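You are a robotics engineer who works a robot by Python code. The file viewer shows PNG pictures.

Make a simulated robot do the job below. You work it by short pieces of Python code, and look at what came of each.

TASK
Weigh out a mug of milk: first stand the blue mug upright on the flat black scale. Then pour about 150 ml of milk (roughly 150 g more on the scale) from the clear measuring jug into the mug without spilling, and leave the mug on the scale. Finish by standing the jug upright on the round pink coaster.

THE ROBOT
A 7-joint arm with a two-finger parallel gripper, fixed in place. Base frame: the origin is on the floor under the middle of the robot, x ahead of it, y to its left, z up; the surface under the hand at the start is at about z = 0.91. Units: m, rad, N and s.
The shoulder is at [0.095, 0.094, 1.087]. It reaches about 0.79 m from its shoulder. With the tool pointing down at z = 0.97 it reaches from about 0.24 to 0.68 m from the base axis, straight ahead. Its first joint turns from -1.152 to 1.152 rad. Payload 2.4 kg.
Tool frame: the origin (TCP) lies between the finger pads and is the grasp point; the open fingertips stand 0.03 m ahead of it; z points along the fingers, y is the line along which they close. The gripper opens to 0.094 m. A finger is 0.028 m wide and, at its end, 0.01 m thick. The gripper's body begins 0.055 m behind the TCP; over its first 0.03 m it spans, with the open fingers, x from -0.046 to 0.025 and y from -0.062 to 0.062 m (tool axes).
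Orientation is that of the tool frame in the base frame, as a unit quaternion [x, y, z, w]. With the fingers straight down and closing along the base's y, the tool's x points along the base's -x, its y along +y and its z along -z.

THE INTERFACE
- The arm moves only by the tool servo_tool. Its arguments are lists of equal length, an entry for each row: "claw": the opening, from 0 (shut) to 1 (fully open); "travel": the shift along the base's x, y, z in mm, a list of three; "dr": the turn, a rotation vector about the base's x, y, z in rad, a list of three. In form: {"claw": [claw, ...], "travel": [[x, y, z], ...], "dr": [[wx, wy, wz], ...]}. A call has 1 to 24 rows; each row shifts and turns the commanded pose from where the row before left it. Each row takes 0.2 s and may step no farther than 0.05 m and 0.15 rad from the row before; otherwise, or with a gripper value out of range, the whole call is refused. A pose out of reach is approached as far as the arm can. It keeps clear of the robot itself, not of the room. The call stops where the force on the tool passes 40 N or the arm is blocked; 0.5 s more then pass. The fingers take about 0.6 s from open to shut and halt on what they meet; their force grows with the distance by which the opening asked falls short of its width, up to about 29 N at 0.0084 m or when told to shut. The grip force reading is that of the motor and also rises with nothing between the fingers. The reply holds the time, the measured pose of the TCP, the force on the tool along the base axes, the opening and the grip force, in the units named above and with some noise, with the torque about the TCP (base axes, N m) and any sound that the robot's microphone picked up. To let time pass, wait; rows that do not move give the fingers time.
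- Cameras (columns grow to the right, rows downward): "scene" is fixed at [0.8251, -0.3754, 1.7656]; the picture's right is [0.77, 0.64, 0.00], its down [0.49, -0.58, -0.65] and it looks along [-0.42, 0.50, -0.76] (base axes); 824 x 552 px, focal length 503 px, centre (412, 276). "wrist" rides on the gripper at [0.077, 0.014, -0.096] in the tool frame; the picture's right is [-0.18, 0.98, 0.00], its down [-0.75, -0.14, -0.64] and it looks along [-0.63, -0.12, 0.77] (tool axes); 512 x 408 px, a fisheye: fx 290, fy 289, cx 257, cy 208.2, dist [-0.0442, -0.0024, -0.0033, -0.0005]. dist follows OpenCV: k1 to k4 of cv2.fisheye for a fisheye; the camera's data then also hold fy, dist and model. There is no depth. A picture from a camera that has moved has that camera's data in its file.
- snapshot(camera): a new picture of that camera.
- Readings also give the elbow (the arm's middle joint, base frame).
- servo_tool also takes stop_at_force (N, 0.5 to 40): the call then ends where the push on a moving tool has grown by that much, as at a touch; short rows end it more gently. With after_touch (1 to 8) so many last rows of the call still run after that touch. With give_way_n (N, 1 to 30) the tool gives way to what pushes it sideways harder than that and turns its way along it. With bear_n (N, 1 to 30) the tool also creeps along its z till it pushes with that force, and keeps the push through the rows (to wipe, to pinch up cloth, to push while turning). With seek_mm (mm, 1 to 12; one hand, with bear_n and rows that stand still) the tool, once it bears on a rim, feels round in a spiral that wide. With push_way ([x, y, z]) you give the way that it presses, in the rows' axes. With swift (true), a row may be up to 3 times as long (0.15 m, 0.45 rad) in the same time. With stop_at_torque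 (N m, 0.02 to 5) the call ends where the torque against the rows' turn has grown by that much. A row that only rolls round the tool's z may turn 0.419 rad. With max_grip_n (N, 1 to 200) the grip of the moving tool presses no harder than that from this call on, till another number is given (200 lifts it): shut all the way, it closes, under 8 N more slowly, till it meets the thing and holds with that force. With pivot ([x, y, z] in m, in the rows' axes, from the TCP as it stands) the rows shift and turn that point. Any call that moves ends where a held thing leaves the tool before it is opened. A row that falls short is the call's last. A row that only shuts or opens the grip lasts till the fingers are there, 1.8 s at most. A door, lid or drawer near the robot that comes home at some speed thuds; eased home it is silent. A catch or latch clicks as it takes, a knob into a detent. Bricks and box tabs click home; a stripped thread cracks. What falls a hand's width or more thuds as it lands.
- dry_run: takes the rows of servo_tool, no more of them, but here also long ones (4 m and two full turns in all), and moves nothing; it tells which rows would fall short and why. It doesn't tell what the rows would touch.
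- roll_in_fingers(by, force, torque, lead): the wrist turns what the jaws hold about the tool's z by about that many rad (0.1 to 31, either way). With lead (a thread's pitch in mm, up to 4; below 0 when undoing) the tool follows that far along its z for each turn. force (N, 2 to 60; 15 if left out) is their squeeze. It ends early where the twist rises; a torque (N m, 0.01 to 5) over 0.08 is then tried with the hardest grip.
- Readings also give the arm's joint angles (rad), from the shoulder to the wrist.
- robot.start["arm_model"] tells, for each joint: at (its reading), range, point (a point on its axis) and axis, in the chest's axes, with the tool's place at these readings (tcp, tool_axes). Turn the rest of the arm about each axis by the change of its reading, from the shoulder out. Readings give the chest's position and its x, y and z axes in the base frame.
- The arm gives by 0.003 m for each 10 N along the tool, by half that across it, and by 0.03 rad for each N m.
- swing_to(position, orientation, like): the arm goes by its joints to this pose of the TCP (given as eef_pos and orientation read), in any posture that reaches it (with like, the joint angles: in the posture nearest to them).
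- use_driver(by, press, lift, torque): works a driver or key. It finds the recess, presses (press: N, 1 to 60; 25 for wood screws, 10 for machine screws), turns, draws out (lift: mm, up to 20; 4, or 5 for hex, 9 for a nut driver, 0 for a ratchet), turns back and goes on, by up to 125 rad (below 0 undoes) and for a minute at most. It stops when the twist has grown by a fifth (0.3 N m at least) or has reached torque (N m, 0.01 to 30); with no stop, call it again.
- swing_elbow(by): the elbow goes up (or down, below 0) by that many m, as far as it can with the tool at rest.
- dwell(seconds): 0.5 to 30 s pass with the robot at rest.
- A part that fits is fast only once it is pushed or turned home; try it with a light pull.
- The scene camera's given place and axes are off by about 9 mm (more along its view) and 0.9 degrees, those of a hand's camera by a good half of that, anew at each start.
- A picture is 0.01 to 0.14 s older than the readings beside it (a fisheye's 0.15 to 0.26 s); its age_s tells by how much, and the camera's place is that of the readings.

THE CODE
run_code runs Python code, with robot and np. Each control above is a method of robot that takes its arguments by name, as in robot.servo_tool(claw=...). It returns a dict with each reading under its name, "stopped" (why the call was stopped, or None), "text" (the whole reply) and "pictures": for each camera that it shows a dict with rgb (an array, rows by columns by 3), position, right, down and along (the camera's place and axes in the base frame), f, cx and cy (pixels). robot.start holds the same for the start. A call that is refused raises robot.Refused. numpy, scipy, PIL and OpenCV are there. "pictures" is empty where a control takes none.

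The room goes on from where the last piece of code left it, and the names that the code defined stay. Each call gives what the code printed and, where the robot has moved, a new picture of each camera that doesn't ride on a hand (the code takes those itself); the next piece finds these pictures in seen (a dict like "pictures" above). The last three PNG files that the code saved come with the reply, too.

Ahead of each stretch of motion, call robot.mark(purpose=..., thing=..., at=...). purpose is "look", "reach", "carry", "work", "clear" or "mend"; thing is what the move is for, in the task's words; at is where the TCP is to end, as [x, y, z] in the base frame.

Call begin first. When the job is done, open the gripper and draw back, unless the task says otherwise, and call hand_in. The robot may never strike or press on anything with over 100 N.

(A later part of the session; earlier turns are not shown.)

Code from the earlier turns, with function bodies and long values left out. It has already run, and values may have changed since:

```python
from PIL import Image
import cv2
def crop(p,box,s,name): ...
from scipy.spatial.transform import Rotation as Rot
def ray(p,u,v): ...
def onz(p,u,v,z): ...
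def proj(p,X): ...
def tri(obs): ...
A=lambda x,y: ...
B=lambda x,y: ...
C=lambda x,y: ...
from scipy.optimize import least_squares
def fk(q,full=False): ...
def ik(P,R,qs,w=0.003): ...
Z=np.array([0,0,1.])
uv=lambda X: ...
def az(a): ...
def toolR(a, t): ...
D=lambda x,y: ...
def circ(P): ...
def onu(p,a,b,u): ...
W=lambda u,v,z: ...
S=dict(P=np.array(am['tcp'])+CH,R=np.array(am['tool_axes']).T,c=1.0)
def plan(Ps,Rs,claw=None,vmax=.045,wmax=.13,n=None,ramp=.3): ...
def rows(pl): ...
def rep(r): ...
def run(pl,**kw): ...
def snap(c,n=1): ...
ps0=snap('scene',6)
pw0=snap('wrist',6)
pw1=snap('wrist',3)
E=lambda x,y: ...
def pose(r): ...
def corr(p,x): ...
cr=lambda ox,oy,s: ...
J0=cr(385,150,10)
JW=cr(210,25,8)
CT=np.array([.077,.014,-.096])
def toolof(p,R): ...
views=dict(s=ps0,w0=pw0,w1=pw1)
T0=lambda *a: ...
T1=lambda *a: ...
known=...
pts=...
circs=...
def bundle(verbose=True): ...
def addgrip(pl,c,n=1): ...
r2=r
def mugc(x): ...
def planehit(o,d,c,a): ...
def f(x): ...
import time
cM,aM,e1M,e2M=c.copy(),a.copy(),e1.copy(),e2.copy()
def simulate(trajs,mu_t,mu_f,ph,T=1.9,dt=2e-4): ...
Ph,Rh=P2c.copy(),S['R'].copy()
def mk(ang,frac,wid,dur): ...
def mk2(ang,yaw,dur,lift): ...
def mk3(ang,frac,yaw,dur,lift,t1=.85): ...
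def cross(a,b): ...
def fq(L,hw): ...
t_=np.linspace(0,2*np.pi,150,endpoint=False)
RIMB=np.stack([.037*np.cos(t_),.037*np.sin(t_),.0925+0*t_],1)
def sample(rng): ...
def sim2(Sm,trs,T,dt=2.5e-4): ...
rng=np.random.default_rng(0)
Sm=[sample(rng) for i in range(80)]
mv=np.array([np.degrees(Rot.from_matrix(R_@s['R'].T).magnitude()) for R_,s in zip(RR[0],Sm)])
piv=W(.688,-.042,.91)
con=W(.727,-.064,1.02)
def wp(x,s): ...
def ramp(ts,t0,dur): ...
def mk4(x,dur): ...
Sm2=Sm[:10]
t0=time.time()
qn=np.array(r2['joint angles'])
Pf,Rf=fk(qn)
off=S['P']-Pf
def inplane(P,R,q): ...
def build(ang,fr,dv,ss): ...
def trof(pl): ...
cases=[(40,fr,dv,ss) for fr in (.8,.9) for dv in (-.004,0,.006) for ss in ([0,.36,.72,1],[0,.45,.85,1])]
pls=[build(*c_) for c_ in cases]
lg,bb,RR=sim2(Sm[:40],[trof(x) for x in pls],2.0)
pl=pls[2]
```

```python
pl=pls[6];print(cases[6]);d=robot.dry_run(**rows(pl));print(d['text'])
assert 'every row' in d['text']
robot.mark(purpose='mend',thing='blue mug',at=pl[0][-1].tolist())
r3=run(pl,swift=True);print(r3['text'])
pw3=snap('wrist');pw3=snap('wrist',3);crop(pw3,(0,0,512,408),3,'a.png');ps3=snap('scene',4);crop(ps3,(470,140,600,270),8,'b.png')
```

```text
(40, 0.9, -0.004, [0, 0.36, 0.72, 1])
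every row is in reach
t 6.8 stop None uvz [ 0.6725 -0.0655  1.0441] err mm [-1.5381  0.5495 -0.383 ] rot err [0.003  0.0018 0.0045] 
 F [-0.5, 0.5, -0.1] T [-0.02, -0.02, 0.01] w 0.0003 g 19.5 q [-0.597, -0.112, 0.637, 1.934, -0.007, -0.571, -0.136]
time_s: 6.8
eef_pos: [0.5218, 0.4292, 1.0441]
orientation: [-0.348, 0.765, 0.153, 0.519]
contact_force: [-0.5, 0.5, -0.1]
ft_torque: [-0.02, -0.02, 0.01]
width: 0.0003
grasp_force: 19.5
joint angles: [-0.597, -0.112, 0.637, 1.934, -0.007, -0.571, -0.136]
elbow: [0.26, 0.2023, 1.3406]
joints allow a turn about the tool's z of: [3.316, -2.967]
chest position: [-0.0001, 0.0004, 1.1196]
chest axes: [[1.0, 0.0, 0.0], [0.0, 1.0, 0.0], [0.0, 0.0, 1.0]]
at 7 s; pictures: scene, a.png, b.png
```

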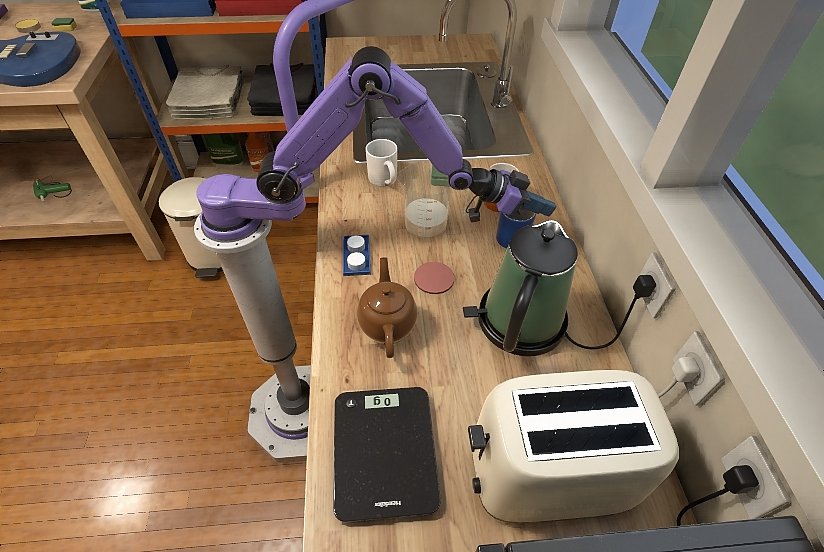

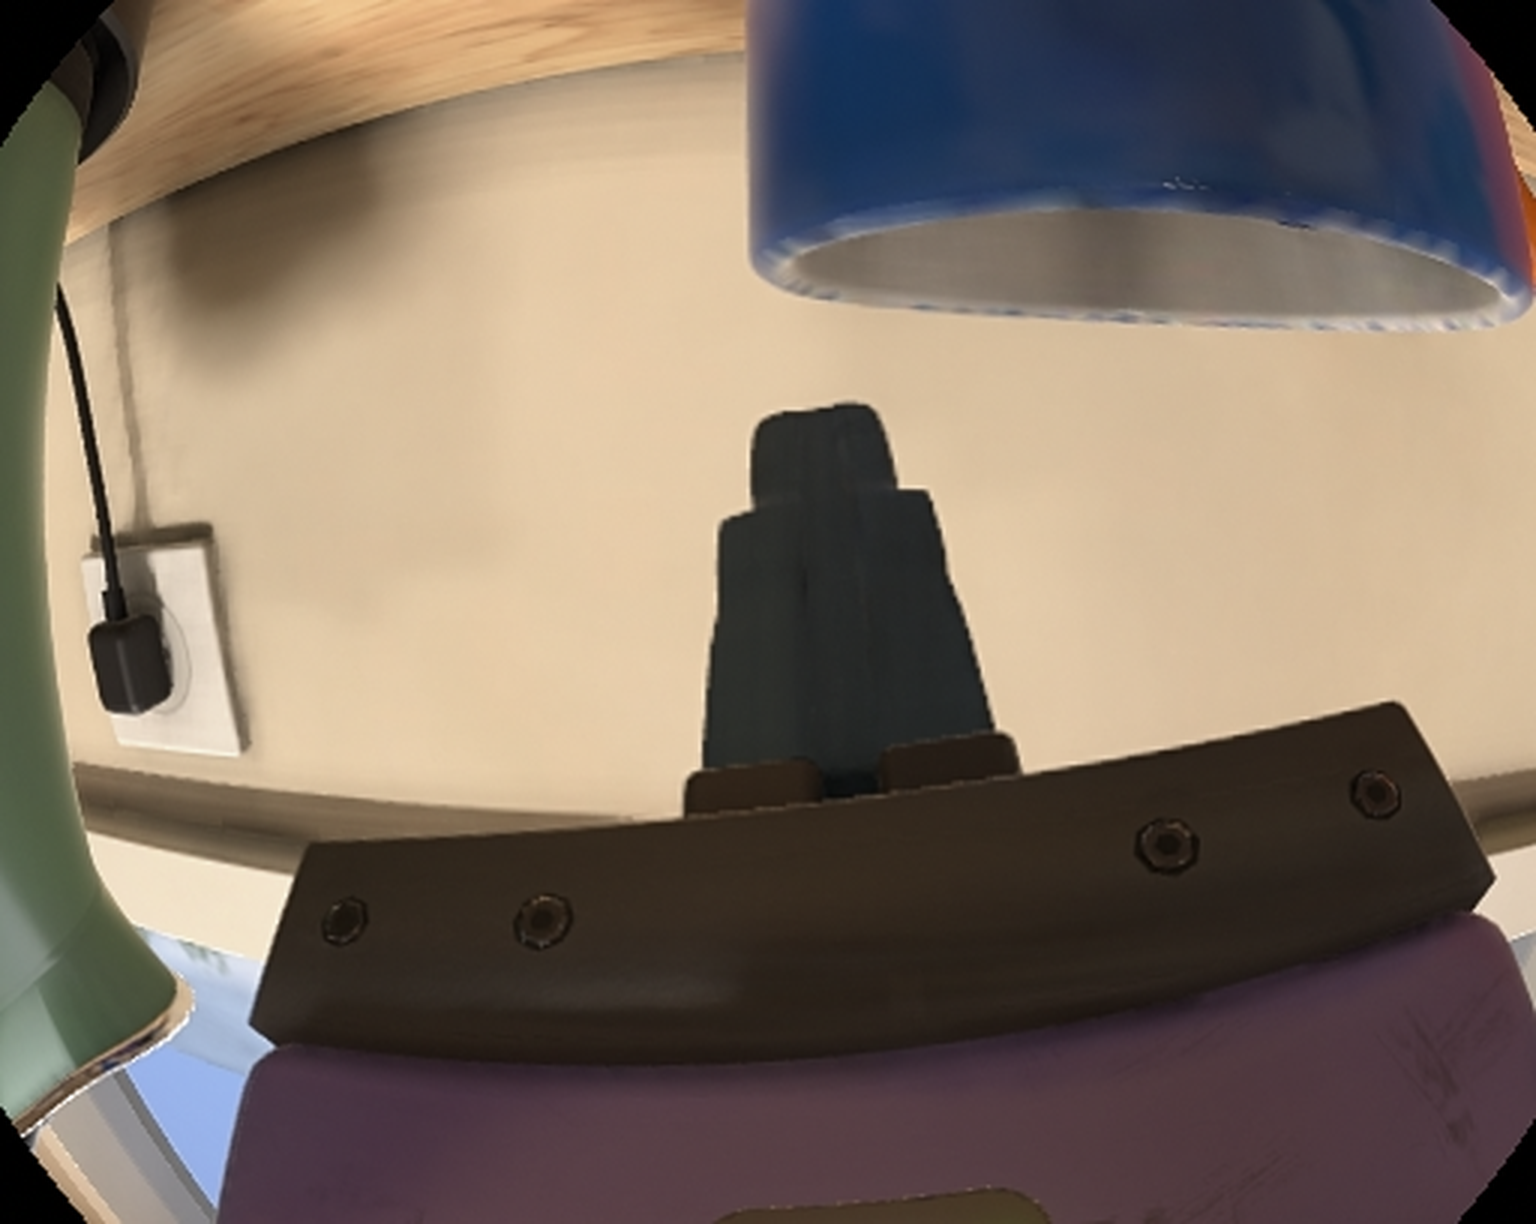

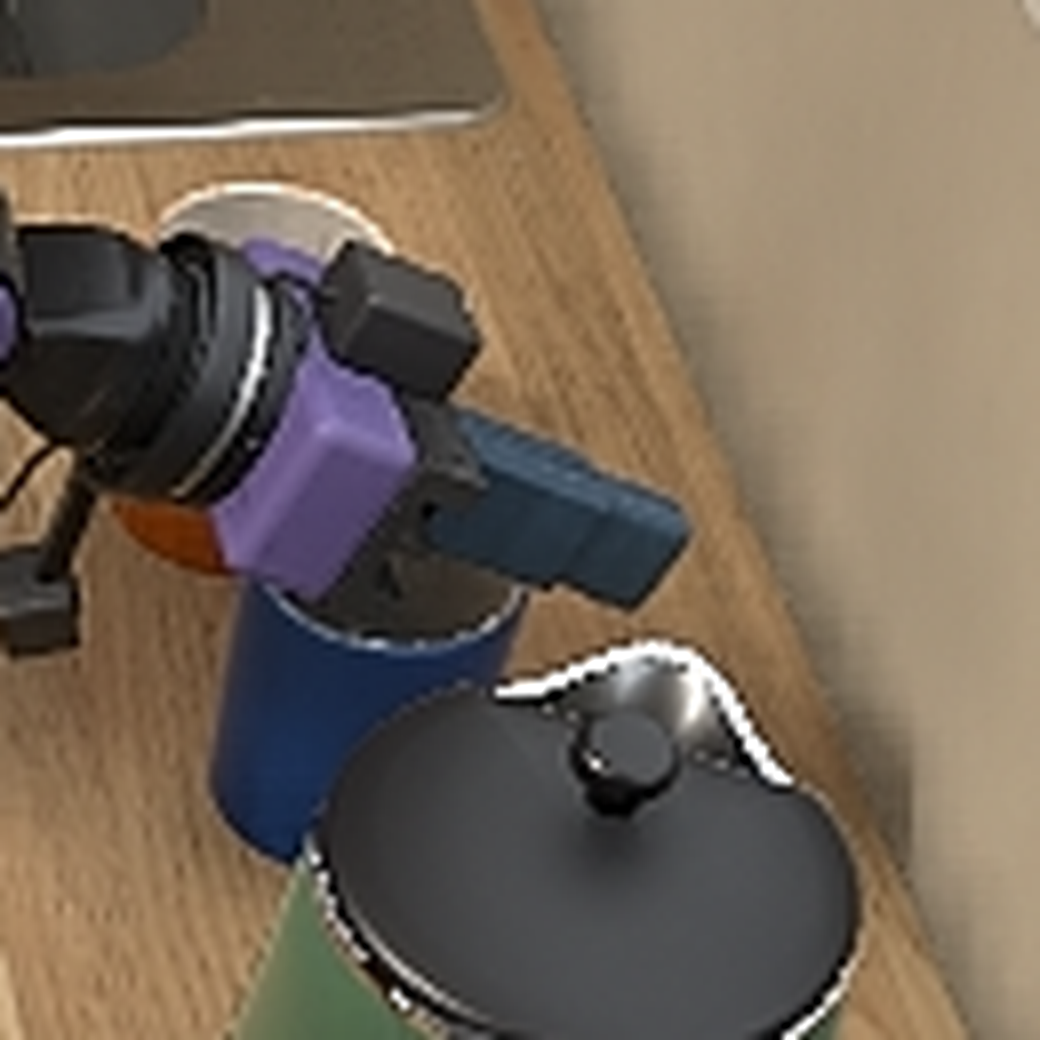

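```python
K3=cr(470,140,8);views['w3']=pw3
circs['blue2']=([.47,.44,1.005,.037],[('w3',E(*q)) for q in [(775,268),(840,226),(950,206),(1100,197),(1280,212),(1420,247),(1515,300),(1400,325),(1200,319),(1000,311),(850,298)]]+[('s',K3(*q)) for q in [(275,595),(330,633),(400,646),(470,637),(515,603)]])
xs,xw,out=bundle();cs=corr(ps0,xs);c3=corr(pw3,xw);c1=corr(pw1,xw);c0=corr(pw0,xw)
mb=out['blue2'];o,d=ray(c3,*E(1297,225));t=np.linspace(.2,.05,3001);X=o+np.outer(t,d);i=np.argmax(np.linalg.norm(X[:,:2]-mb[:2],axis=1)<.035);e=X[i]-mb[:3];print('mark',uv(X[i]),np.degrees(np.arctan2(e[1],e[0])))
e=out['mark']-out['blue'][:3];print('mark before',np.degrees(np.arctan2(e[1],e[0])))
for q in [(1180,265),(1135,328),(1130,180)]:
    o,d=ray(c1,*E(*q));X=planehit(o,d,out['blue'][:3],az(42));print('handle',np.linalg.norm(X[:2]-out['blue'][:2]),X[2])
print('kettle spout',tri([(cs,*K3(665,648)),(c3,*E(192,995))]))
crop(pw3,(380,0,512,130),8,'a.png')
```

```text
scene [-0.0014 -0.0046 -0.0003 -0.0087  0.0136 -0.0053] wrist [-0.009   0.0019  0.0059 -0.0001  0.0061 -0.0016] rms 5.077689110853047 max 25.298566776446183 126
t1 [0.2162 0.1685 0.9292] [ 0.272  -0.0337  0.9292]
t2 [0.2543 0.1304 0.9297] [ 0.272  -0.0876  0.9297]
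lever [0.5391 0.1641 0.9496] [ 0.4972 -0.2652  0.9496]
tare [ 0.4883 -0.1271  0.9305] [ 0.2554 -0.4352  0.9305]
mark [0.5431 0.5244 0.992 ] [ 0.7548 -0.0132  0.992 ]
tsp [0.3473 0.1212 1.0042] [ 0.3312 -0.1599  1.0042]
blue [0.5658 0.4992 1.0048 0.0372] [ 0.7531 -0.0471  1.0048]
orange [0.3834 0.5172 1.0027 0.0385] [0.6368 0.0946 1.0027]
coaster [0.4124 0.2124 0.9141 0.0444] [ 0.4418 -0.1414  0.9141]
blue2 [0.4601 0.4338 1.011  0.0587] [ 0.6321 -0.0186  1.011 ]
mark [ 0.6633 -0.0029  0.9899] 71.76394542612599
mark before 132.02038248286766
handle 0.07265823605108124 0.9780883976273862
handle 0.05125197585697779 0.9996940249607107
handle 0.07078073228639178 0.9428270223201037
kettle spout (array([0.594 , 0.3253, 1.1154]), [0.0008586509646386949, 0.0008586509646388024])
at 7 s; pictures: a.png
```

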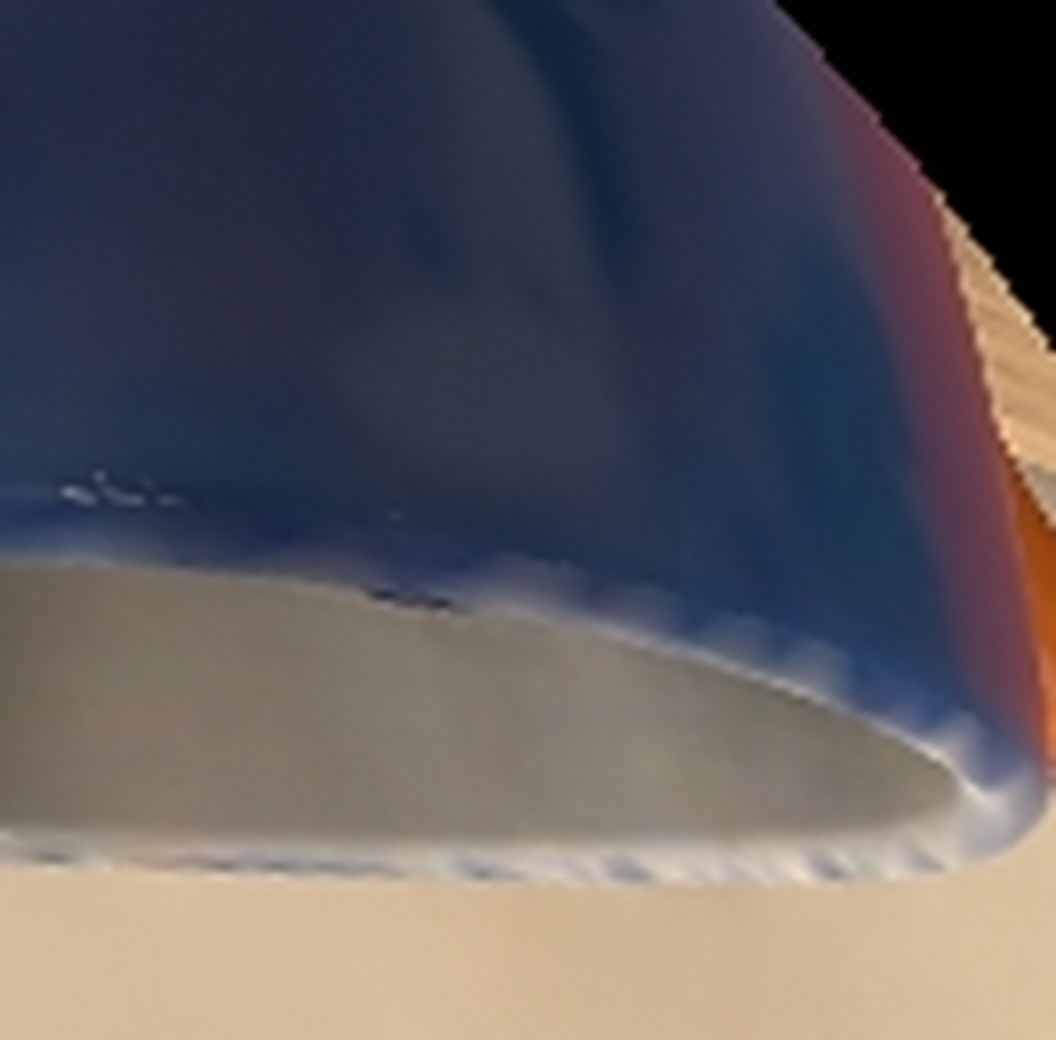

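```python
tt=np.linspace(0,2*np.pi,181);CI=np.stack([np.cos(tt),np.sin(tt),0*tt],1)
def cres(p_,c,qs):
    Y=proj(p_,c[:3]+c[3]*CI);M=(Y[1:]+Y[:-1])/2;T=np.diff(Y,axis=0);T/=np.linalg.norm(T,axis=1)[:,None];qs=np.array(qs)
    i=np.linalg.norm(qs[:,None]-M,axis=2).argmin(1);e=qs-M[i];return T[i,0]*e[:,1]-T[i,1]*e[:,0]
def bundle(verbose=True):
    pn=list(pts);cn=list(circs)
    x0=np.r_[xs,xw,np.concatenate([tri([(corr(views[v],xs if v[0]=='s' else xw),*q) for v,q in pts[k]])[0] for k in pn]),np.concatenate([circs[k][0] for k in cn])]
    def f(x):
        vs={k:corr(p,x[:6] if k[0]=='s' else x[6:12]) for k,p in views.items()}
        res=[x[:3]/[.007,.007,.012],x[3:6]/.012,x[6:9]/.004,x[9:12]/.007]
        for v,X,q,sg in known: res.append((proj(vs[v],X)[0]-q)/sg)
        for i,k in enumerate(pn):
            for v,q in pts[k]: res.append((proj(vs[v],x[12+3*i:15+3*i])[0]-q)/.8)
        o=12+3*len(pn)
        for i,k in enumerate(cn):
            for v in sorted({v for v,q in circs[k][1]}): res.append(cres(vs[v],x[o+4*i:o+4*i+4],[q for v_,q in circs[k][1] if v_==v])/(2.5 if v=='w3' else .9))
        return np.concatenate(res)
    r=least_squares(f,x0,x_scale=.01,loss='soft_l1',f_scale=2); x=r.x;o=12+3*len(pn)
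    out={k:x[12+3*i:15+3*i] for i,k in enumerate(pn)}; out.update({k:x[o+4*i:o+4*i+4] for i,k in enumerate(cn)})
    if verbose:
        print('scene',x[:6],'wrist',x[6:12],'rms',np.sqrt(np.mean(r.fun**2)),'max',np.abs(r.fun).max(),np.abs(r.fun).argmax())
        for k,v in out.items(): print(k,v,uv(v[:3]))
    return x[:6],x[6:12],out
circs['blue2']=([*W(.635,-.02,1.004),.037],circs['blue2'][1])
xs,xw,out=bundle();cs=corr(ps0,xs);c3=corr(pw3,xw);c1=corr(pw1,xw);c0=corr(pw0,xw)
mb=out['blue2'];o,d=ray(c3,*E(1297,225));t=np.linspace(.2,.05,3001);X=o+np.outer(t,d);i=np.argmax(np.linalg.norm(X[:,:2]-mb[:2],axis=1)<.035);e=X[i]-mb[:3];print('mark',uv(X[i]),np.degrees(np.arctan2(e[1],e[0])))
def overlay(p_,rgb,box,s,curves,name):
    im=np.array(Image.fromarray(rgb).crop(box).resize(((box[2]-box[0])*s,(box[3]-box[1])*s),Image.LANCZOS))
    for X in curves:
        Y=((proj(p_,X)+.5-box[:2])*s).round().astype(np.int32);cv2.polylines(im,[Y],False,(255,0,0),1)
    Image.fromarray(im).save(name)
oc=out['orange']
overlay(cs,ps3['rgb'],(470,140,600,270),8,[mb[:3]+mb[3]*CI,np.r_[mb[:2],.91]+.039*CI,oc[:3]+oc[3]*CI],'a.png')
print('scale',[uv(onz(cs,*B(*q),.931)) for q in [(142,300),(138,650),(200,208),(450,188),(520,250),(558,630),(200,724),(500,697)]])
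print('disp',[uv(onz(cs,*B(*q),.931)) for q in [(259,222),(393,214),(398,265),(260,275)]])
```

```text
scene [-0.0021 -0.005   0.0012 -0.0084  0.0143 -0.0049] wrist [-0.009   0.0018  0.0058 -0.0006  0.0062 -0.0005] rms 0.5663656835547752 max 2.2615744287622297 6
t1 [0.2162 0.169  0.9299] [ 0.2724 -0.0334  0.9299]
t2 [0.2543 0.1309 0.9303] [ 0.2723 -0.0872  0.9303]
lever [0.5387 0.1642 0.9504] [ 0.497  -0.2648  0.9504]
tare [ 0.4877 -0.1264  0.9312] [ 0.2555 -0.4342  0.9312]
mark [0.5429 0.524  0.9925] [ 0.7544 -0.0133  0.9925]
tsp [0.3471 0.1215 1.0048] [ 0.3313 -0.1595  1.0048]
blue [0.5655 0.4988 1.0052 0.0371] [ 0.7526 -0.0472  1.0052]
orange [0.3835 0.5171 1.0032 0.0384] [0.6368 0.0944 1.0032]
coaster [0.4122 0.2126 0.9148 0.0443] [ 0.4418 -0.1411  0.9148]
blue2 [0.4765 0.4281 1.0038 0.0372] [ 0.6396 -0.0342  1.0038]
mark [ 0.6592 -0.0053  0.9909] 100.89728105953859
scale [array([ 0.2282, -0.4541,  0.931 ]), array([ 0.2275, -0.6004,  0.931 ]), array([ 0.2541, -0.4119,  0.931 ]), array([ 0.3681, -0.4115,  0.931 ]), array([ 0.3966, -0.4446,  0.931 ]), array([ 0.3931, -0.6073,  0.931 ]), array([ 0.2514, -0.6295,  0.931 ]), array([ 0.3675, -0.63  ,  0.931 ])]
disp [array([ 0.2805, -0.4211,  0.931 ]), array([ 0.3411, -0.4223,  0.931 ]), array([ 0.3415, -0.4472,  0.931 ]), array([ 0.2802, -0.4468,  0.931 ])]
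at 7 s; pictures: a.png
```

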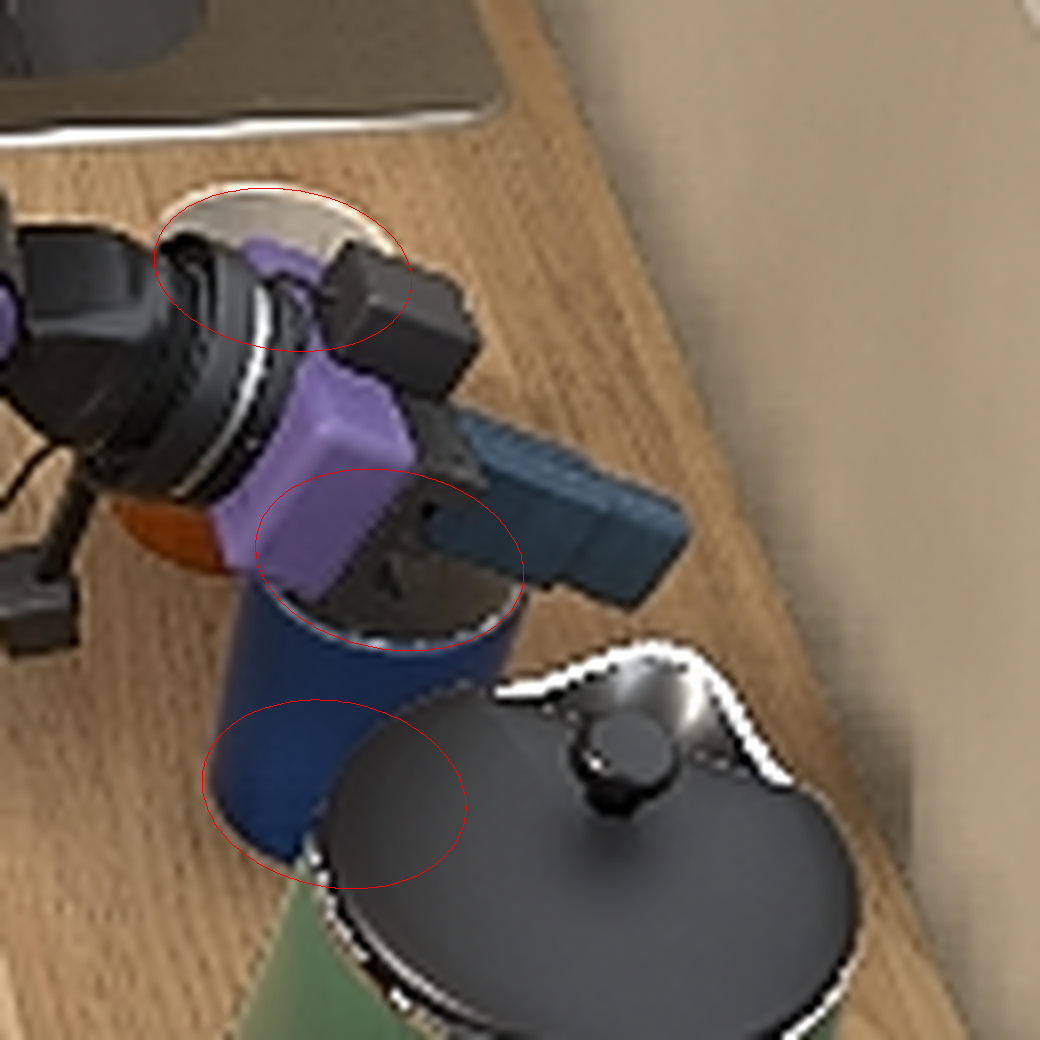

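```python
def ease(n,ramp_=.3):
    t=np.linspace(0,1,1001); v=np.clip(np.minimum(t,1-t)/ramp_,0,1); v=v*v*(3-2*v); c=np.cumsum(v); c=(c-c[0])/(c[-1]-c[0]); return np.interp(np.linspace(0,1,n+1),t,c)
Rg=toolR(78,0);Pa=np.r_[mb[:2],1.056]
# swing the tool axis in its vertical plane, roll about it on the way
zs=S['R'][:,2];ax_=np.cross(zs,-Z);sw=ax_/np.linalg.norm(ax_)*np.arccos(-zs[2]);tw=Rot.from_matrix((Rot.from_rotvec(sw).as_matrix()@S['R']).T@Rg).as_rotvec()
s=ease(13);Rs=Rot.from_rotvec(np.outer(s,sw))*Rot.from_matrix(S['R'])*Rot.from_rotvec(np.outer(s,tw));Ps=S['P']+np.outer(s,Pa-S['P'])+np.outer(np.sin(np.pi*s)*.012,Z)
pl=(Ps,Rs,np.clip(np.linspace(0,1.2,14)[1:],0,1));print(tw,np.linalg.norm(rows(pl)['dr'],axis=1).max())
d=robot.dry_run(**rows(pl));print(d['text']);assert 'every row' in d['text']
robot.mark(purpose='reach',thing='blue mug',at=[float(mb[0]),float(mb[1]),.98])
r4=run(pl)
pw4=snap('wrist');pw4=snap('wrist',3);c4=corr(pw4,xw)
overlay(c4,pw4['rgb'],(0,0,512,408),3,[mb[:3]+mb[3]*CI,oc[:3]+oc[3]*CI]+[np.array([Pa+Rg@np.array([x,sg*y,.052]) for x,y in [(.014,.047),(.014,.063),(-.014,.063),(-.014,.047),(.014,.047)]]) for sg in (1,-1)],'a.png')
```

```text
[-0.      0.     -0.5098] 0.1375633301208951
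every row is in reach
t 9.8 stop None uvz [ 0.6392 -0.0337  1.0579] err mm [-0.6749  0.0251  1.9   ] rot err [-0.     -0.      0.0025] 
 F [-0.1, 0.7, -0.1] T [-0.01, 0.0, -0.03] w 0.0939 g 0.1 q [-0.661, -0.089, 0.862, 0.932, -0.002, 1.344, -0.611]
at 10 s; pictures: scene, a.png
```

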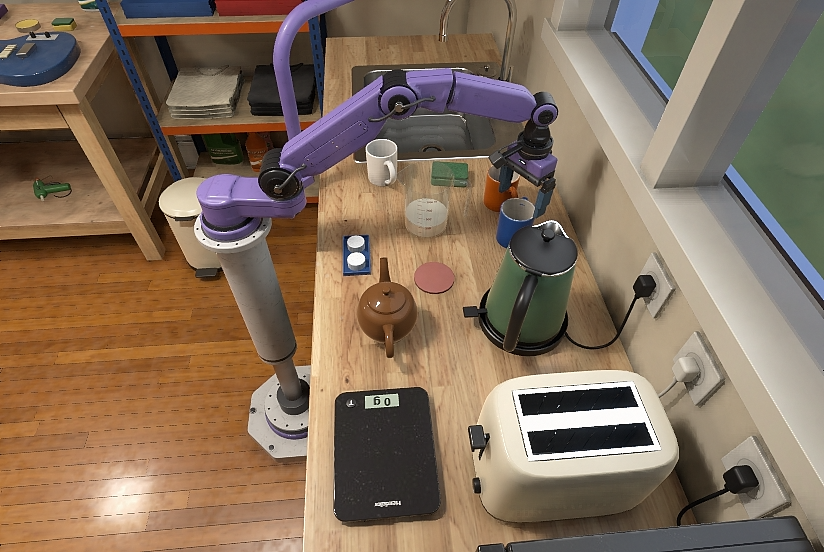

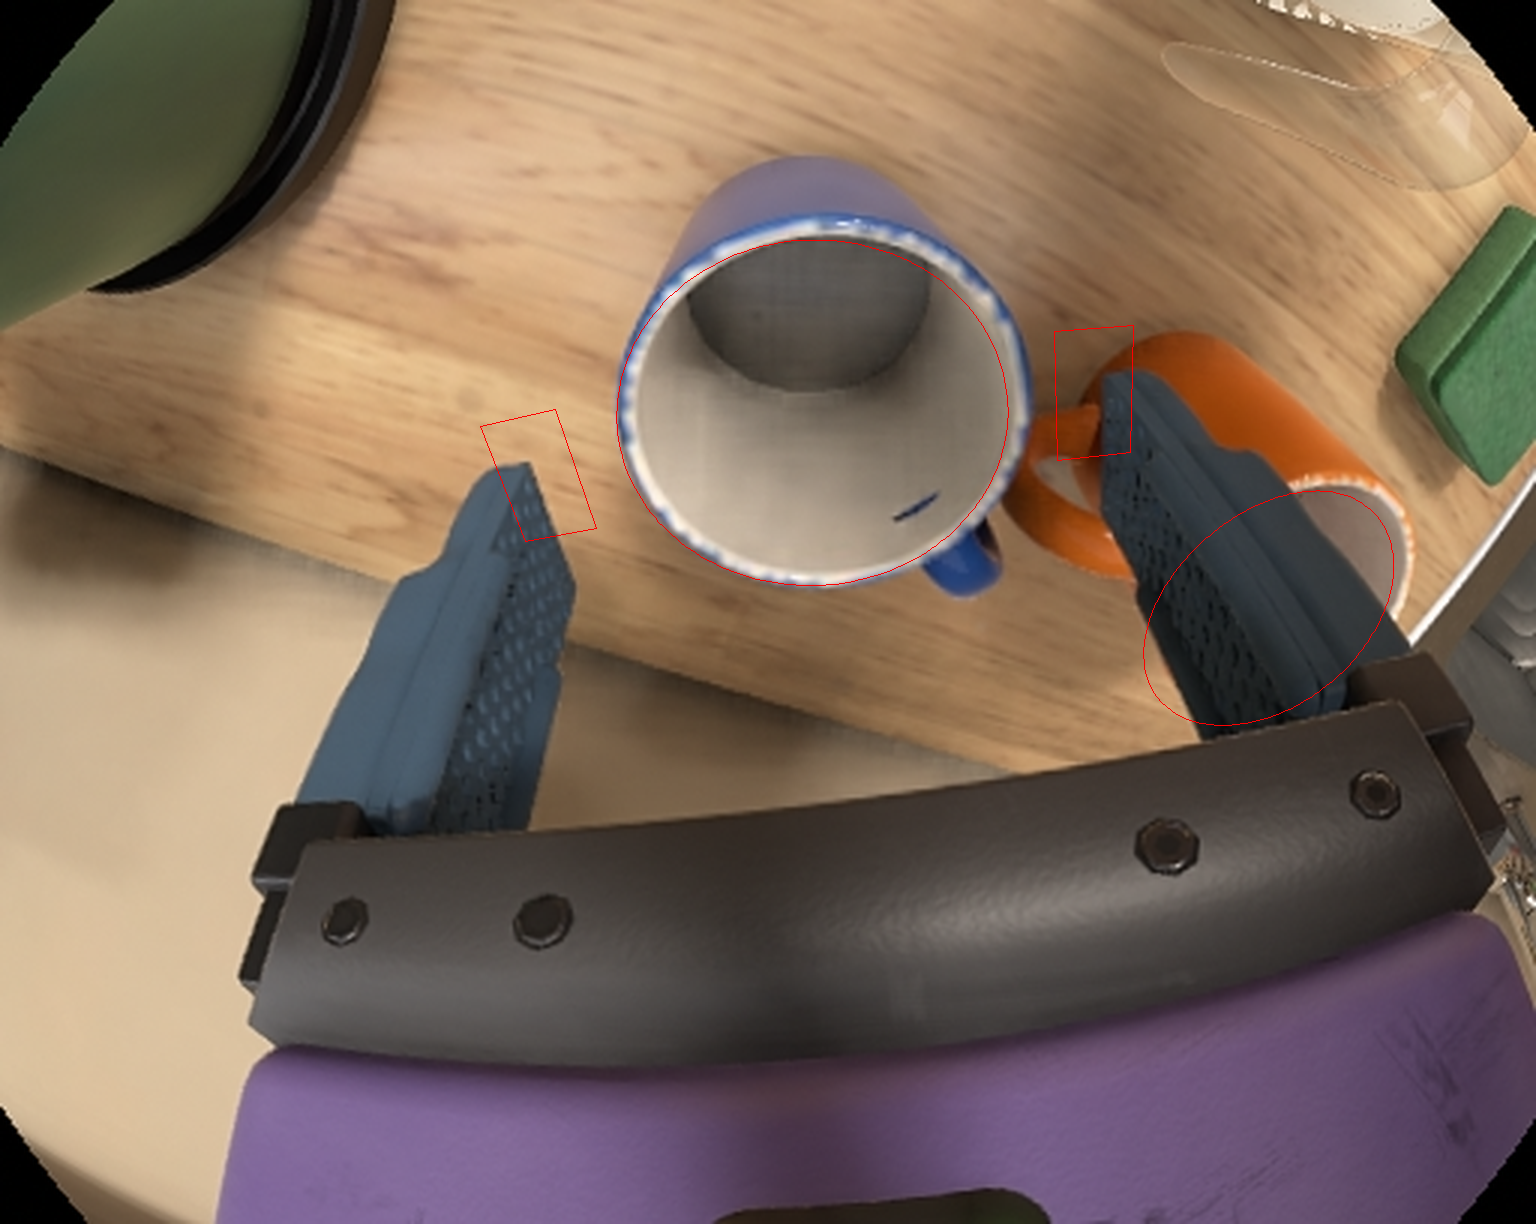

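```python
views['w4']=pw4;pw4=snap('wrist',8);ps4=snap('scene',8)
rim4=[E(*q) for q in [(627,410),(645,325),(690,268),(750,233),(830,222),(910,238),(975,283),(1014,350),(1020,420),(1000,490),(950,543),(880,574),(810,582),(730,563),(670,520),(638,465)]]
circs['blue2']=(out['blue2'],circs['blue2'][1]+[('w4',q) for q in rim4])
xs,xw,out=bundle();cs=corr(ps0,xs);c4=corr(pw4,xw);c0=corr(pw0,xw)
print(toolof(pw4,Rg)-S['P'])
for z in (1.003,1.005,1.007): print(circ([uv(onz(c4,*q,z)) for q in rim4]))
for z in (.908,.912):print('base',circ([uv(onz(c4,*E(*q),z)) for q in [(705,205),(745,172),(810,155),(870,170),(915,205)]]))
def enh(p_,box,s,name,g=3):
    im=p_['rgb'].astype(np.float32);bl=cv2.GaussianBlur(im,(0,0),12);q=dict(rgb=np.clip(140+(im-bl)*g,0,255).astype(np.uint8));crop(q,box,s,name)
enh(pw4,(372,0,512,90),9,'a.png');enh(ps4,(385,150,485,250),10,'b.png',2.5);enh(pw0,(210,25,350,155),8,'c.png',4)
```

```text
scene [-0.0014 -0.0048  0.0016 -0.0079  0.0132 -0.0044] wrist [-0.0088  0.0019  0.0051 -0.0015  0.0046 -0.0022] rms 0.6722179711320013 max 2.5370285165970863 134
t1 [0.2162 0.1682 0.931 ] [ 0.2718 -0.0339  0.931 ]
t2 [0.2542 0.1301 0.9315] [ 0.2718 -0.0878  0.9315]
lever [0.5386 0.1635 0.9515] [ 0.4964 -0.2652  0.9515]
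tare [ 0.4879 -0.127   0.9331] [ 0.2552 -0.4347  0.9331]
mark [0.5425 0.5232 0.9931] [ 0.7535 -0.0136  0.9931]
tsp [0.3471 0.1208 1.0058] [ 0.3309 -0.16    1.0058]
blue [0.5651 0.4981 1.0058 0.0371] [ 0.7518 -0.0474  1.0058]
orange [0.3833 0.5164 1.0036 0.0385] [0.6361 0.0941 1.0036]
coaster [0.4121 0.2118 0.9159 0.0443] [ 0.4411 -0.1416  0.9159]
blue2 [0.4736 0.4269 1.0044 0.0382] [ 0.6367 -0.033   1.0044]
[-0.0011 -0.0008  0.0013]
(array([ 0.6373, -0.0325,  0.0386]), np.float64(0.0009287464789544328))
(array([ 0.6365, -0.033 ,  0.0381]), np.float64(0.0009161661265500928))
(array([ 0.6356, -0.0335,  0.0375]), np.float64(0.0009035857741359621))
base (array([ 0.6376, -0.0316,  0.0372]), np.float64(0.00019762345671556908))
base (array([ 0.6365, -0.0322,  0.0366]), np.float64(0.00019436570752089793))
at 10 s; pictures: a.png, b.png, c.png
```

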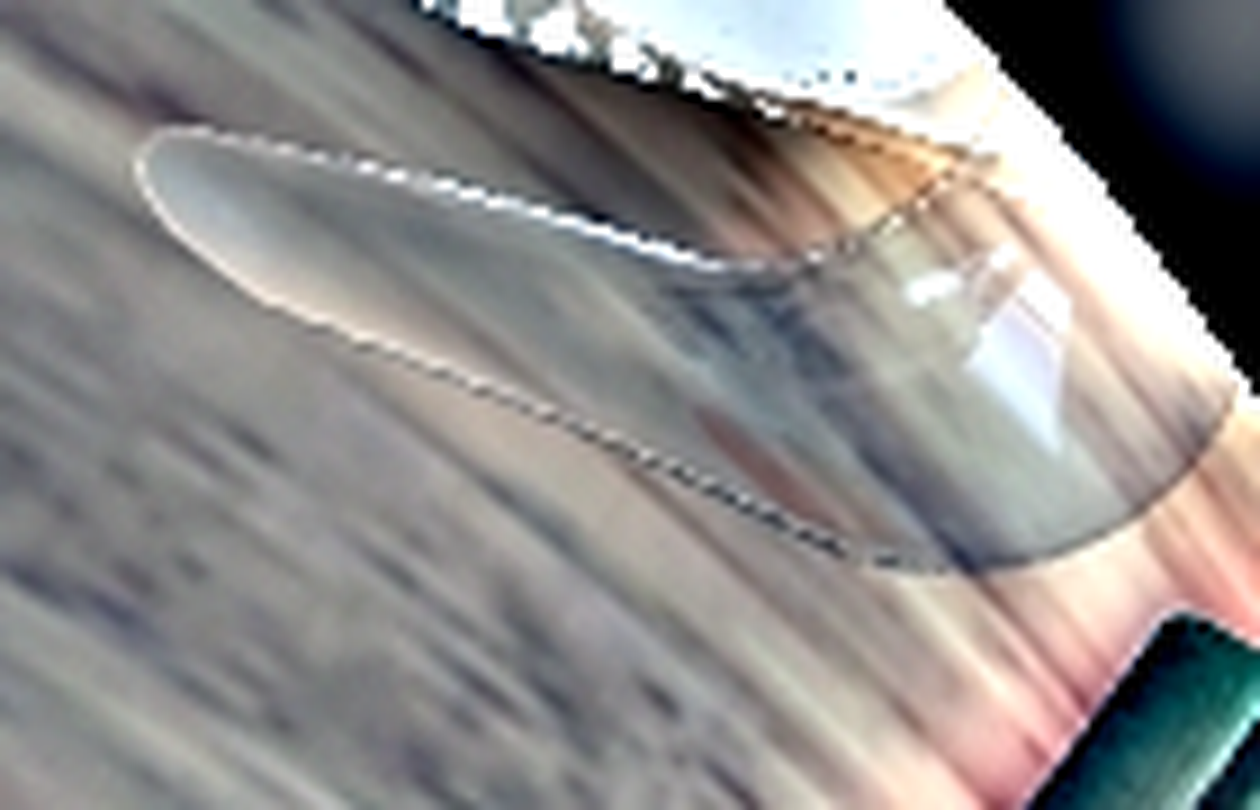

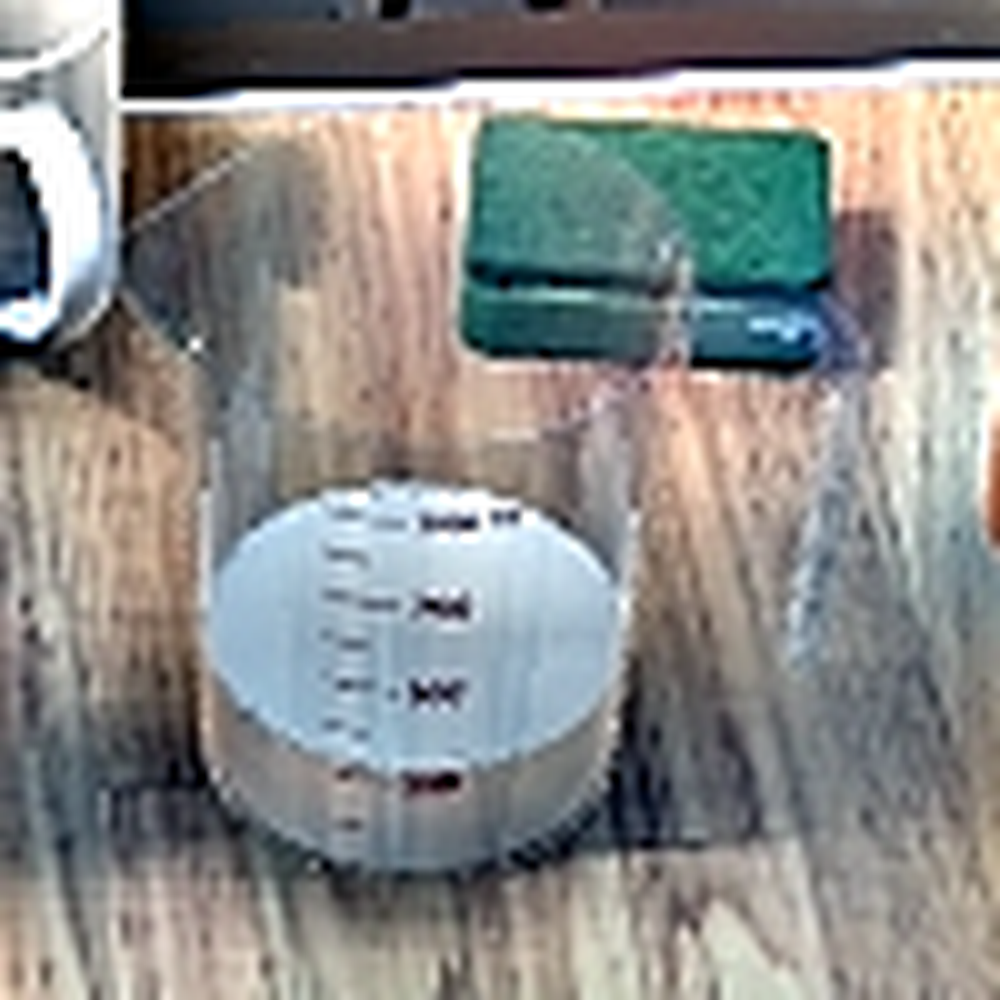

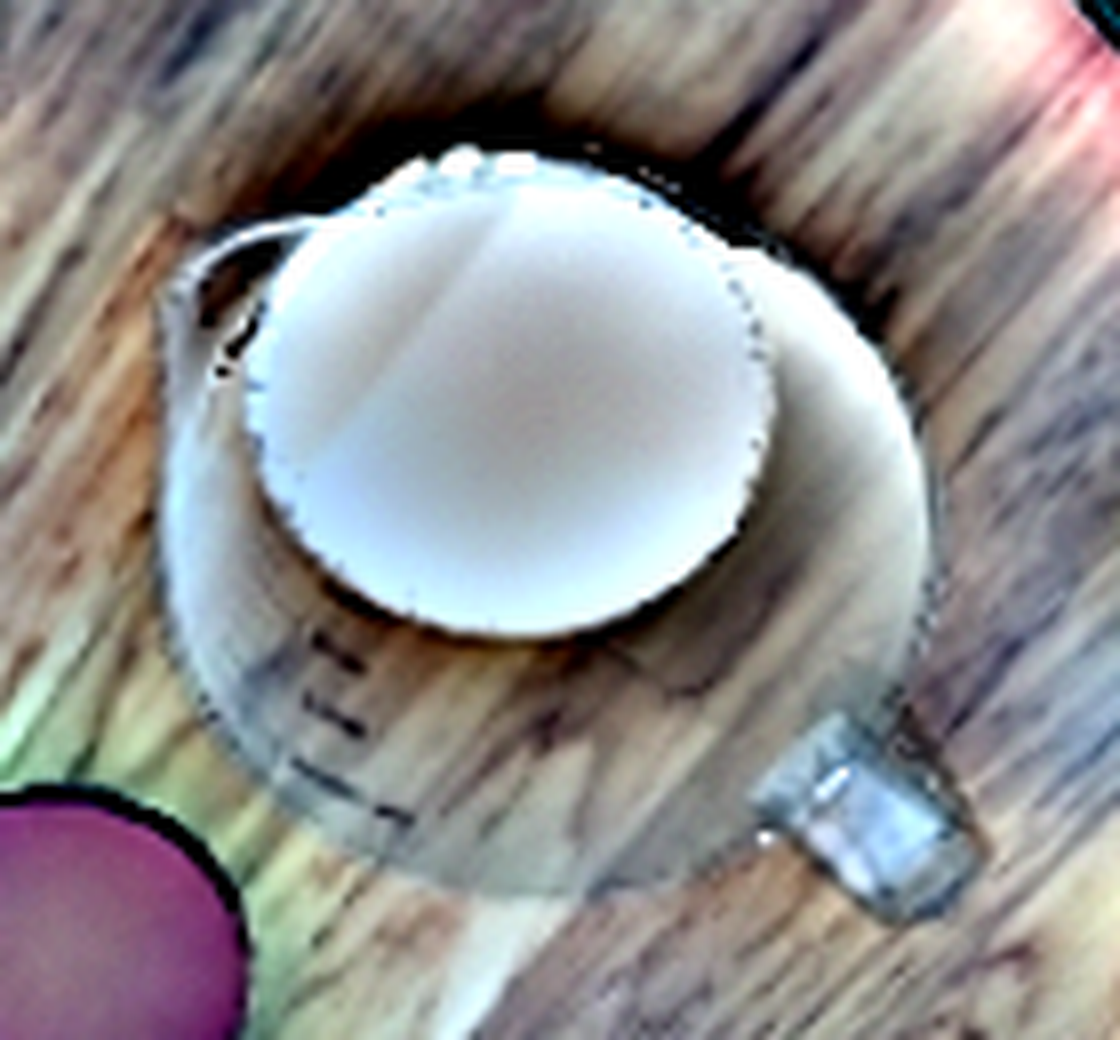

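```python
J4=cr(372,0,9)
circs['jrim']=([.289,.337,1.058,.055],[('w0',JW(*q)) for q in [(163,560),(195,690),(280,797),(400,868),(560,895),(700,865),(905,690),(934,540),(903,395),(810,275)]]+[('s',J0(*q)) for q in [(691,275),(645,380),(590,415),(500,438),(600,150),(670,215)]])
circs['milk']=([.289,.337,.95,.05],[('w0',JW(*q)) for q in [(246,400),(280,520),(380,605),(520,637),(660,600),(745,510),(775,400)]]+[('s',J0(*q)) for q in [(208,625),(270,525),(420,484),(570,527),(631,620),(570,728),(420,773),(270,730)]])
pts['spout']=[('s',J0(112,255)),('w0',JW(168,285))]
pts['htip']=[('s',J0(803,668)),('w4',J4(140,155))]
xs,xw,out=bundle();cs=corr(ps0,xs);c4=corr(pw4,xw);c0=corr(pw0,xw)
jc=out['jrim']
for z in (1.035,1.045):
    hp=[onz(c0,*JW(*q),z) for q in [(880,915),(983,835),(790,838),(915,738)]];m_=(hp[0]+hp[1])/2-jc[:3];print(z,'az',np.degrees(np.arctan2(m_[1],m_[0])),np.hypot(*m_[:2]),[(h-jc[:3])@az(128) for h in hp])
for k in('spout','htip'): m_=out[k]-jc[:3];print(k,np.degrees(np.arctan2(m_[1],m_[0])),np.hypot(*m_[:2]),out[k][2])
for q in [(700,295),(820,292),(866,350),(862,450),(815,660),(790,640),(830,390)]:
    X=planehit(*ray(cs,*J0(*q)),jc[:3],az(128));print(q,(X-jc[:3])@az(38),X[2])
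for q in [(410,784),(390,692),(385,606),(390,523)]:
    o,d=ray(cs,*J0(*q)); t=np.linspace(1.,1.4,4001); X=o+np.outer(t,d); i=np.argmax(np.linalg.norm(X[:,:2]-jc[:2],axis=1)<.051+(X[:,2]-.91)*.035);print('mark',X[i,2])
```

```text
scene [-0.0005 -0.0047  0.0011 -0.0079  0.0124 -0.0047] wrist [-0.0089  0.0019  0.0051 -0.0017  0.0047 -0.002 ] rms 0.6105208061475895 max 2.5558145463291573 142
t1 [0.2162 0.1681 0.9308] [ 0.2718 -0.034   0.9308]
t2 [0.2542 0.1301 0.9313] [ 0.2718 -0.0878  0.9313]
lever [0.5387 0.1635 0.9514] [ 0.4965 -0.2653  0.9514]
tare [ 0.4881 -0.1271  0.9328] [ 0.2553 -0.435   0.9328]
mark [0.5424 0.5231 0.9932] [ 0.7534 -0.0137  0.9932]
tsp [0.3471 0.1208 1.0056] [ 0.3309 -0.16    1.0056]
spout [0.236  0.2885 1.0589] [0.3708 0.0371 1.0589]
htip [0.3668 0.385  0.9456] [0.5316 0.0129 0.9456]
blue [0.5651 0.4981 1.0059 0.0371] [ 0.7518 -0.0474  1.0059]
orange [0.3833 0.5163 1.0037 0.0385] [0.6361 0.094  1.0037]
coaster [0.4121 0.2118 0.9158 0.0443] [ 0.4412 -0.1417  0.9158]
blue2 [0.4736 0.4269 1.0044 0.0382] [ 0.6367 -0.033   1.0044]
jrim [0.2888 0.3351 1.0538 0.058 ] [0.4411 0.0327 1.0538]
milk [0.2897 0.3346 0.9487 0.0502] [0.4414 0.0317 0.9487]
1.035 az 37.67732791266905 0.09130182273415403 [np.float64(-0.0120107427245714), np.float64(0.010982380976421355), np.float64(-0.012826641816993688), np.float64(0.014718920320716504)]
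1.045 az 38.792867606724194 0.08621440247551987 [np.float64(-0.009977050684489723), np.float64(0.012363070244968235), np.float64(-0.010769778311582988), np.float64(0.015993492187404357)]
spout -138.5836956972498 0.07045621708774709 1.0588866073489445
htip 32.615566081801475 0.09259443521114687 0.9456162735214982
(700, 295) 0.06002600286525564 1.0493982215188824
(820, 292) 0.08650558044135188 1.051260727102742
(866, 350) 0.0983511130009474 1.035241066980496
(862, 450) 0.10043376587825771 1.0060257485775699
(815, 660) 0.09591465130052997 0.9403486654258065
(790, 640) 0.08938220142789785 0.946555612611785
(830, 390) 0.09143057351393491 1.0233867116673645
mark 0.9461941559090608
mark 0.9758543718810062
mark 1.0027353670276669
mark 1.0280834527618146
at 10 s; pictures: none, as the robot has not moved
```

```python
# jug frame: x toward the handle, z up, origin at the middle of its base
gx,gy,gz=np.meshgrid(np.arange(-.07,.06,.0015),np.arange(-.06,.06,.0015),np.arange(.004,.145,.0015),indexing='ij');ins=np.hypot(gx,gy)<.0482+gz*.053
JV=np.stack([gx[ins],gy[ins],gz[ins]],1);dV=.0015**3*1e6
print([(round(h,3),round((JV[:,2]<h).sum()*dV)) for h in (.036,.039,.066,.093,.118)])
LIP=np.array([-.070,0,.145])
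def jugR(a,t): return (Rot.from_euler('z',a,degrees=True)*Rot.from_euler('y',-t,degrees=True)).as_matrix()
for t in range(54,82,3):
    n=jugR(0,t)[2];print(t,round((JV@n<LIP@n).sum()*dV),round((JV@n<np.array([-.056,0,.145])@n).sum()*dV))
BETA=20;GJ=np.array([.089,0,.103]);RJT=toolR(0,-BETA)
def tcp_from_lip(L,a,t): R=jugR(a,t);return L+R@(GJ-LIP),R@RJT
def box(lo,hi,st=.006): return np.stack(np.meshgrid(*[np.linspace(l,h,max(2,int((h-l)/st)+1)) for l,h in zip(lo,hi)]),-1).reshape(-1,3)
def ball(c_,r_): b=box([-r_]*3,[r_]*3);return b[np.linalg.norm(b,axis=1)<=r_]+c_
cy=box([-.038,-.038,-.18],[.038,.038,-.11]);HAND=np.concatenate([box([-.014,-.03,-.055],[.014,.03,.03]),box([-.025,-.062,-.11],[.025,.062,-.055]),box([-.046,-.015,-.11],[-.025,.015,-.07]),cy[np.hypot(cy[:,0],cy[:,1])<.038],ball([0,0,-.198],.036),ball([.083,.008,-.10],.019),ball([.06,.005,-.115],.01)])
from scipy.spatial import cKDTree
DP=np.stack(np.meshgrid(np.arange(367,398,2.),np.arange(397,407,2.)),-1).reshape(-1,2)
for z in (1.12,1.17,1.22):print('grey thing',uv(onz(cs,477,546,z)),uv(onz(cs,800,517,z)))
print('toaster lever',[uv(onz(cs,470,437,z)) for z in (1.0,1.04)])
for a_ in (-135,-120,-105,-90,-75,-60,-45,-30,-15,0,75,90,105):
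    row=[]
    for u_ in (.28,.295,.311,.327,.342):
      for v_ in (-.538,-.56):
        L=W(u_,v_,1.045)+az(a_)*.012;P,R=tcp_from_lip(L,a_,70);Rj=jugR(a_,70);mk_=L+(JV[::20]-LIP)@Rj.T;mk_=mk_[mk_[:,2]<L[2]+.003]
        Y=proj(cs,np.r_[P+HAND@R.T,mk_]);row.append(round((cKDTree(Y).query(DP)[0]>3).mean(),2))
    q,e1_,e2_=ik(*tcp_from_lip(W(.295,-.54,1.045)+az(a_)*.012,a_,70),np.array([.2,.1,.7,.8,0,1.2,np.radians(-15-a_)]))
    print(a_,[float(x) for x in row],q.round(2),round(e1_,4))
```

```text
[(0.036, 252), (0.039, 275), (0.066, 496), (0.093, 729), (0.118, 961)]
54 377 532
57 309 464
60 245 397
63 188 334
66 136 273
69 92 217
72 54 165
75 26 118
78 7 77
81 0 42
grey thing [ 0.4132 -0.7184  1.12  ] [ 0.8083 -0.7214  1.12  ]
grey thing [ 0.4058 -0.7281  1.17  ] [ 0.7705 -0.7309  1.17  ]
grey thing [ 0.3985 -0.7378  1.22  ] [ 0.7326 -0.7404  1.22  ]
toaster lever [array([ 0.4465, -0.5416,  1.    ]), array([ 0.4398, -0.5574,  1.04  ])]
-135 [0.26, 0.26, 0.19, 0.0, 0.22, 0.0, 0.18, 0.0, 0.0, 0.0] [ 0.17  0.07  0.84  0.78 -0.78  1.95  1.98] 0.0
-120 [0.44, 0.18, 0.22, 0.0, 0.11, 0.0, 0.0, 0.0, 0.0, 0.0] [ 0.14  0.09  0.78  0.89 -0.84  1.73  1.84] 0.0
-105 [0.64, 0.19, 0.29, 0.0, 0.0, 0.0, 0.0, 0.0, 0.0, 0.0] [ 0.13  0.11  0.72  0.99 -0.88  1.5   1.7 ] 0.0
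-90 [0.32, 0.3, 0.0, 0.0, 0.0, 0.0, 0.0, 0.0, 0.0, 0.0] [ 0.11  0.13  0.67  1.09 -0.89  1.27  1.56] 0.0
-75 [0.04, 0.38, 0.0, 0.01, 0.0, 0.0, 0.0, 0.0, 0.0, 0.0] [ 0.09  0.17  0.63  1.17 -0.89  1.03  1.4 ] 0.0
-60 [0.0, 0.0, 0.0, 0.0, 0.0, 0.0, 0.0, 0.0, 0.0, 0.0] [ 0.05  0.24  0.59  1.22 -0.82  0.81  1.19] 0.0
-45 [0.0, 0.0, 0.0, 0.0, 0.0, 0.0, 0.0, 0.0, 0.0, 0.0] [-0.01  0.33  0.57  1.25 -0.65  0.6   0.87] 0.0
-30 [0.0, 0.0, 0.0, 0.0, 0.0, 0.0, 0.0, 0.0, 0.0, 0.0] [ 0.04  0.3   0.55  1.29 -0.33  0.46  0.42] 0.0
-15 [0.0, 0.0, 0.0, 0.0, 0.0, 0.0, 0.0, 0.04, 0.0, 0.34] [ 0.22  0.08  0.53  1.32  0.09  0.42 -0.11] 0.0
0 [0.0, 0.0, 0.0, 0.0, 0.0, 0.0, 0.0, 0.21, 0.19, 0.62] [ 0.35 -0.06  0.54  1.31  0.49  0.49 -0.63] 0.0
75 [0.36, 0.01, 0.78, 0.09, 0.75, 0.16, 0.39, 0.06, 0.25, 0.0] [ 0.27  0.11  0.73  0.97  0.86  1.57 -1.75] 0.0
90 [0.49, 0.18, 0.8, 0.28, 0.64, 0.19, 0.26, 0.0, 0.14, 0.0] [ 0.28  0.09  0.79  0.87  0.82  1.79 -1.89] 0.0
105 [0.56, 0.06, 0.66, 0.02, 0.5, 0.0, 0.14, 0.0, 0.21, 0.0] [ 0.29  0.07  0.85  0.75  0.76  2.01 -2.03] 0.0
at 10 s; pictures: none, as the robot has not moved
```

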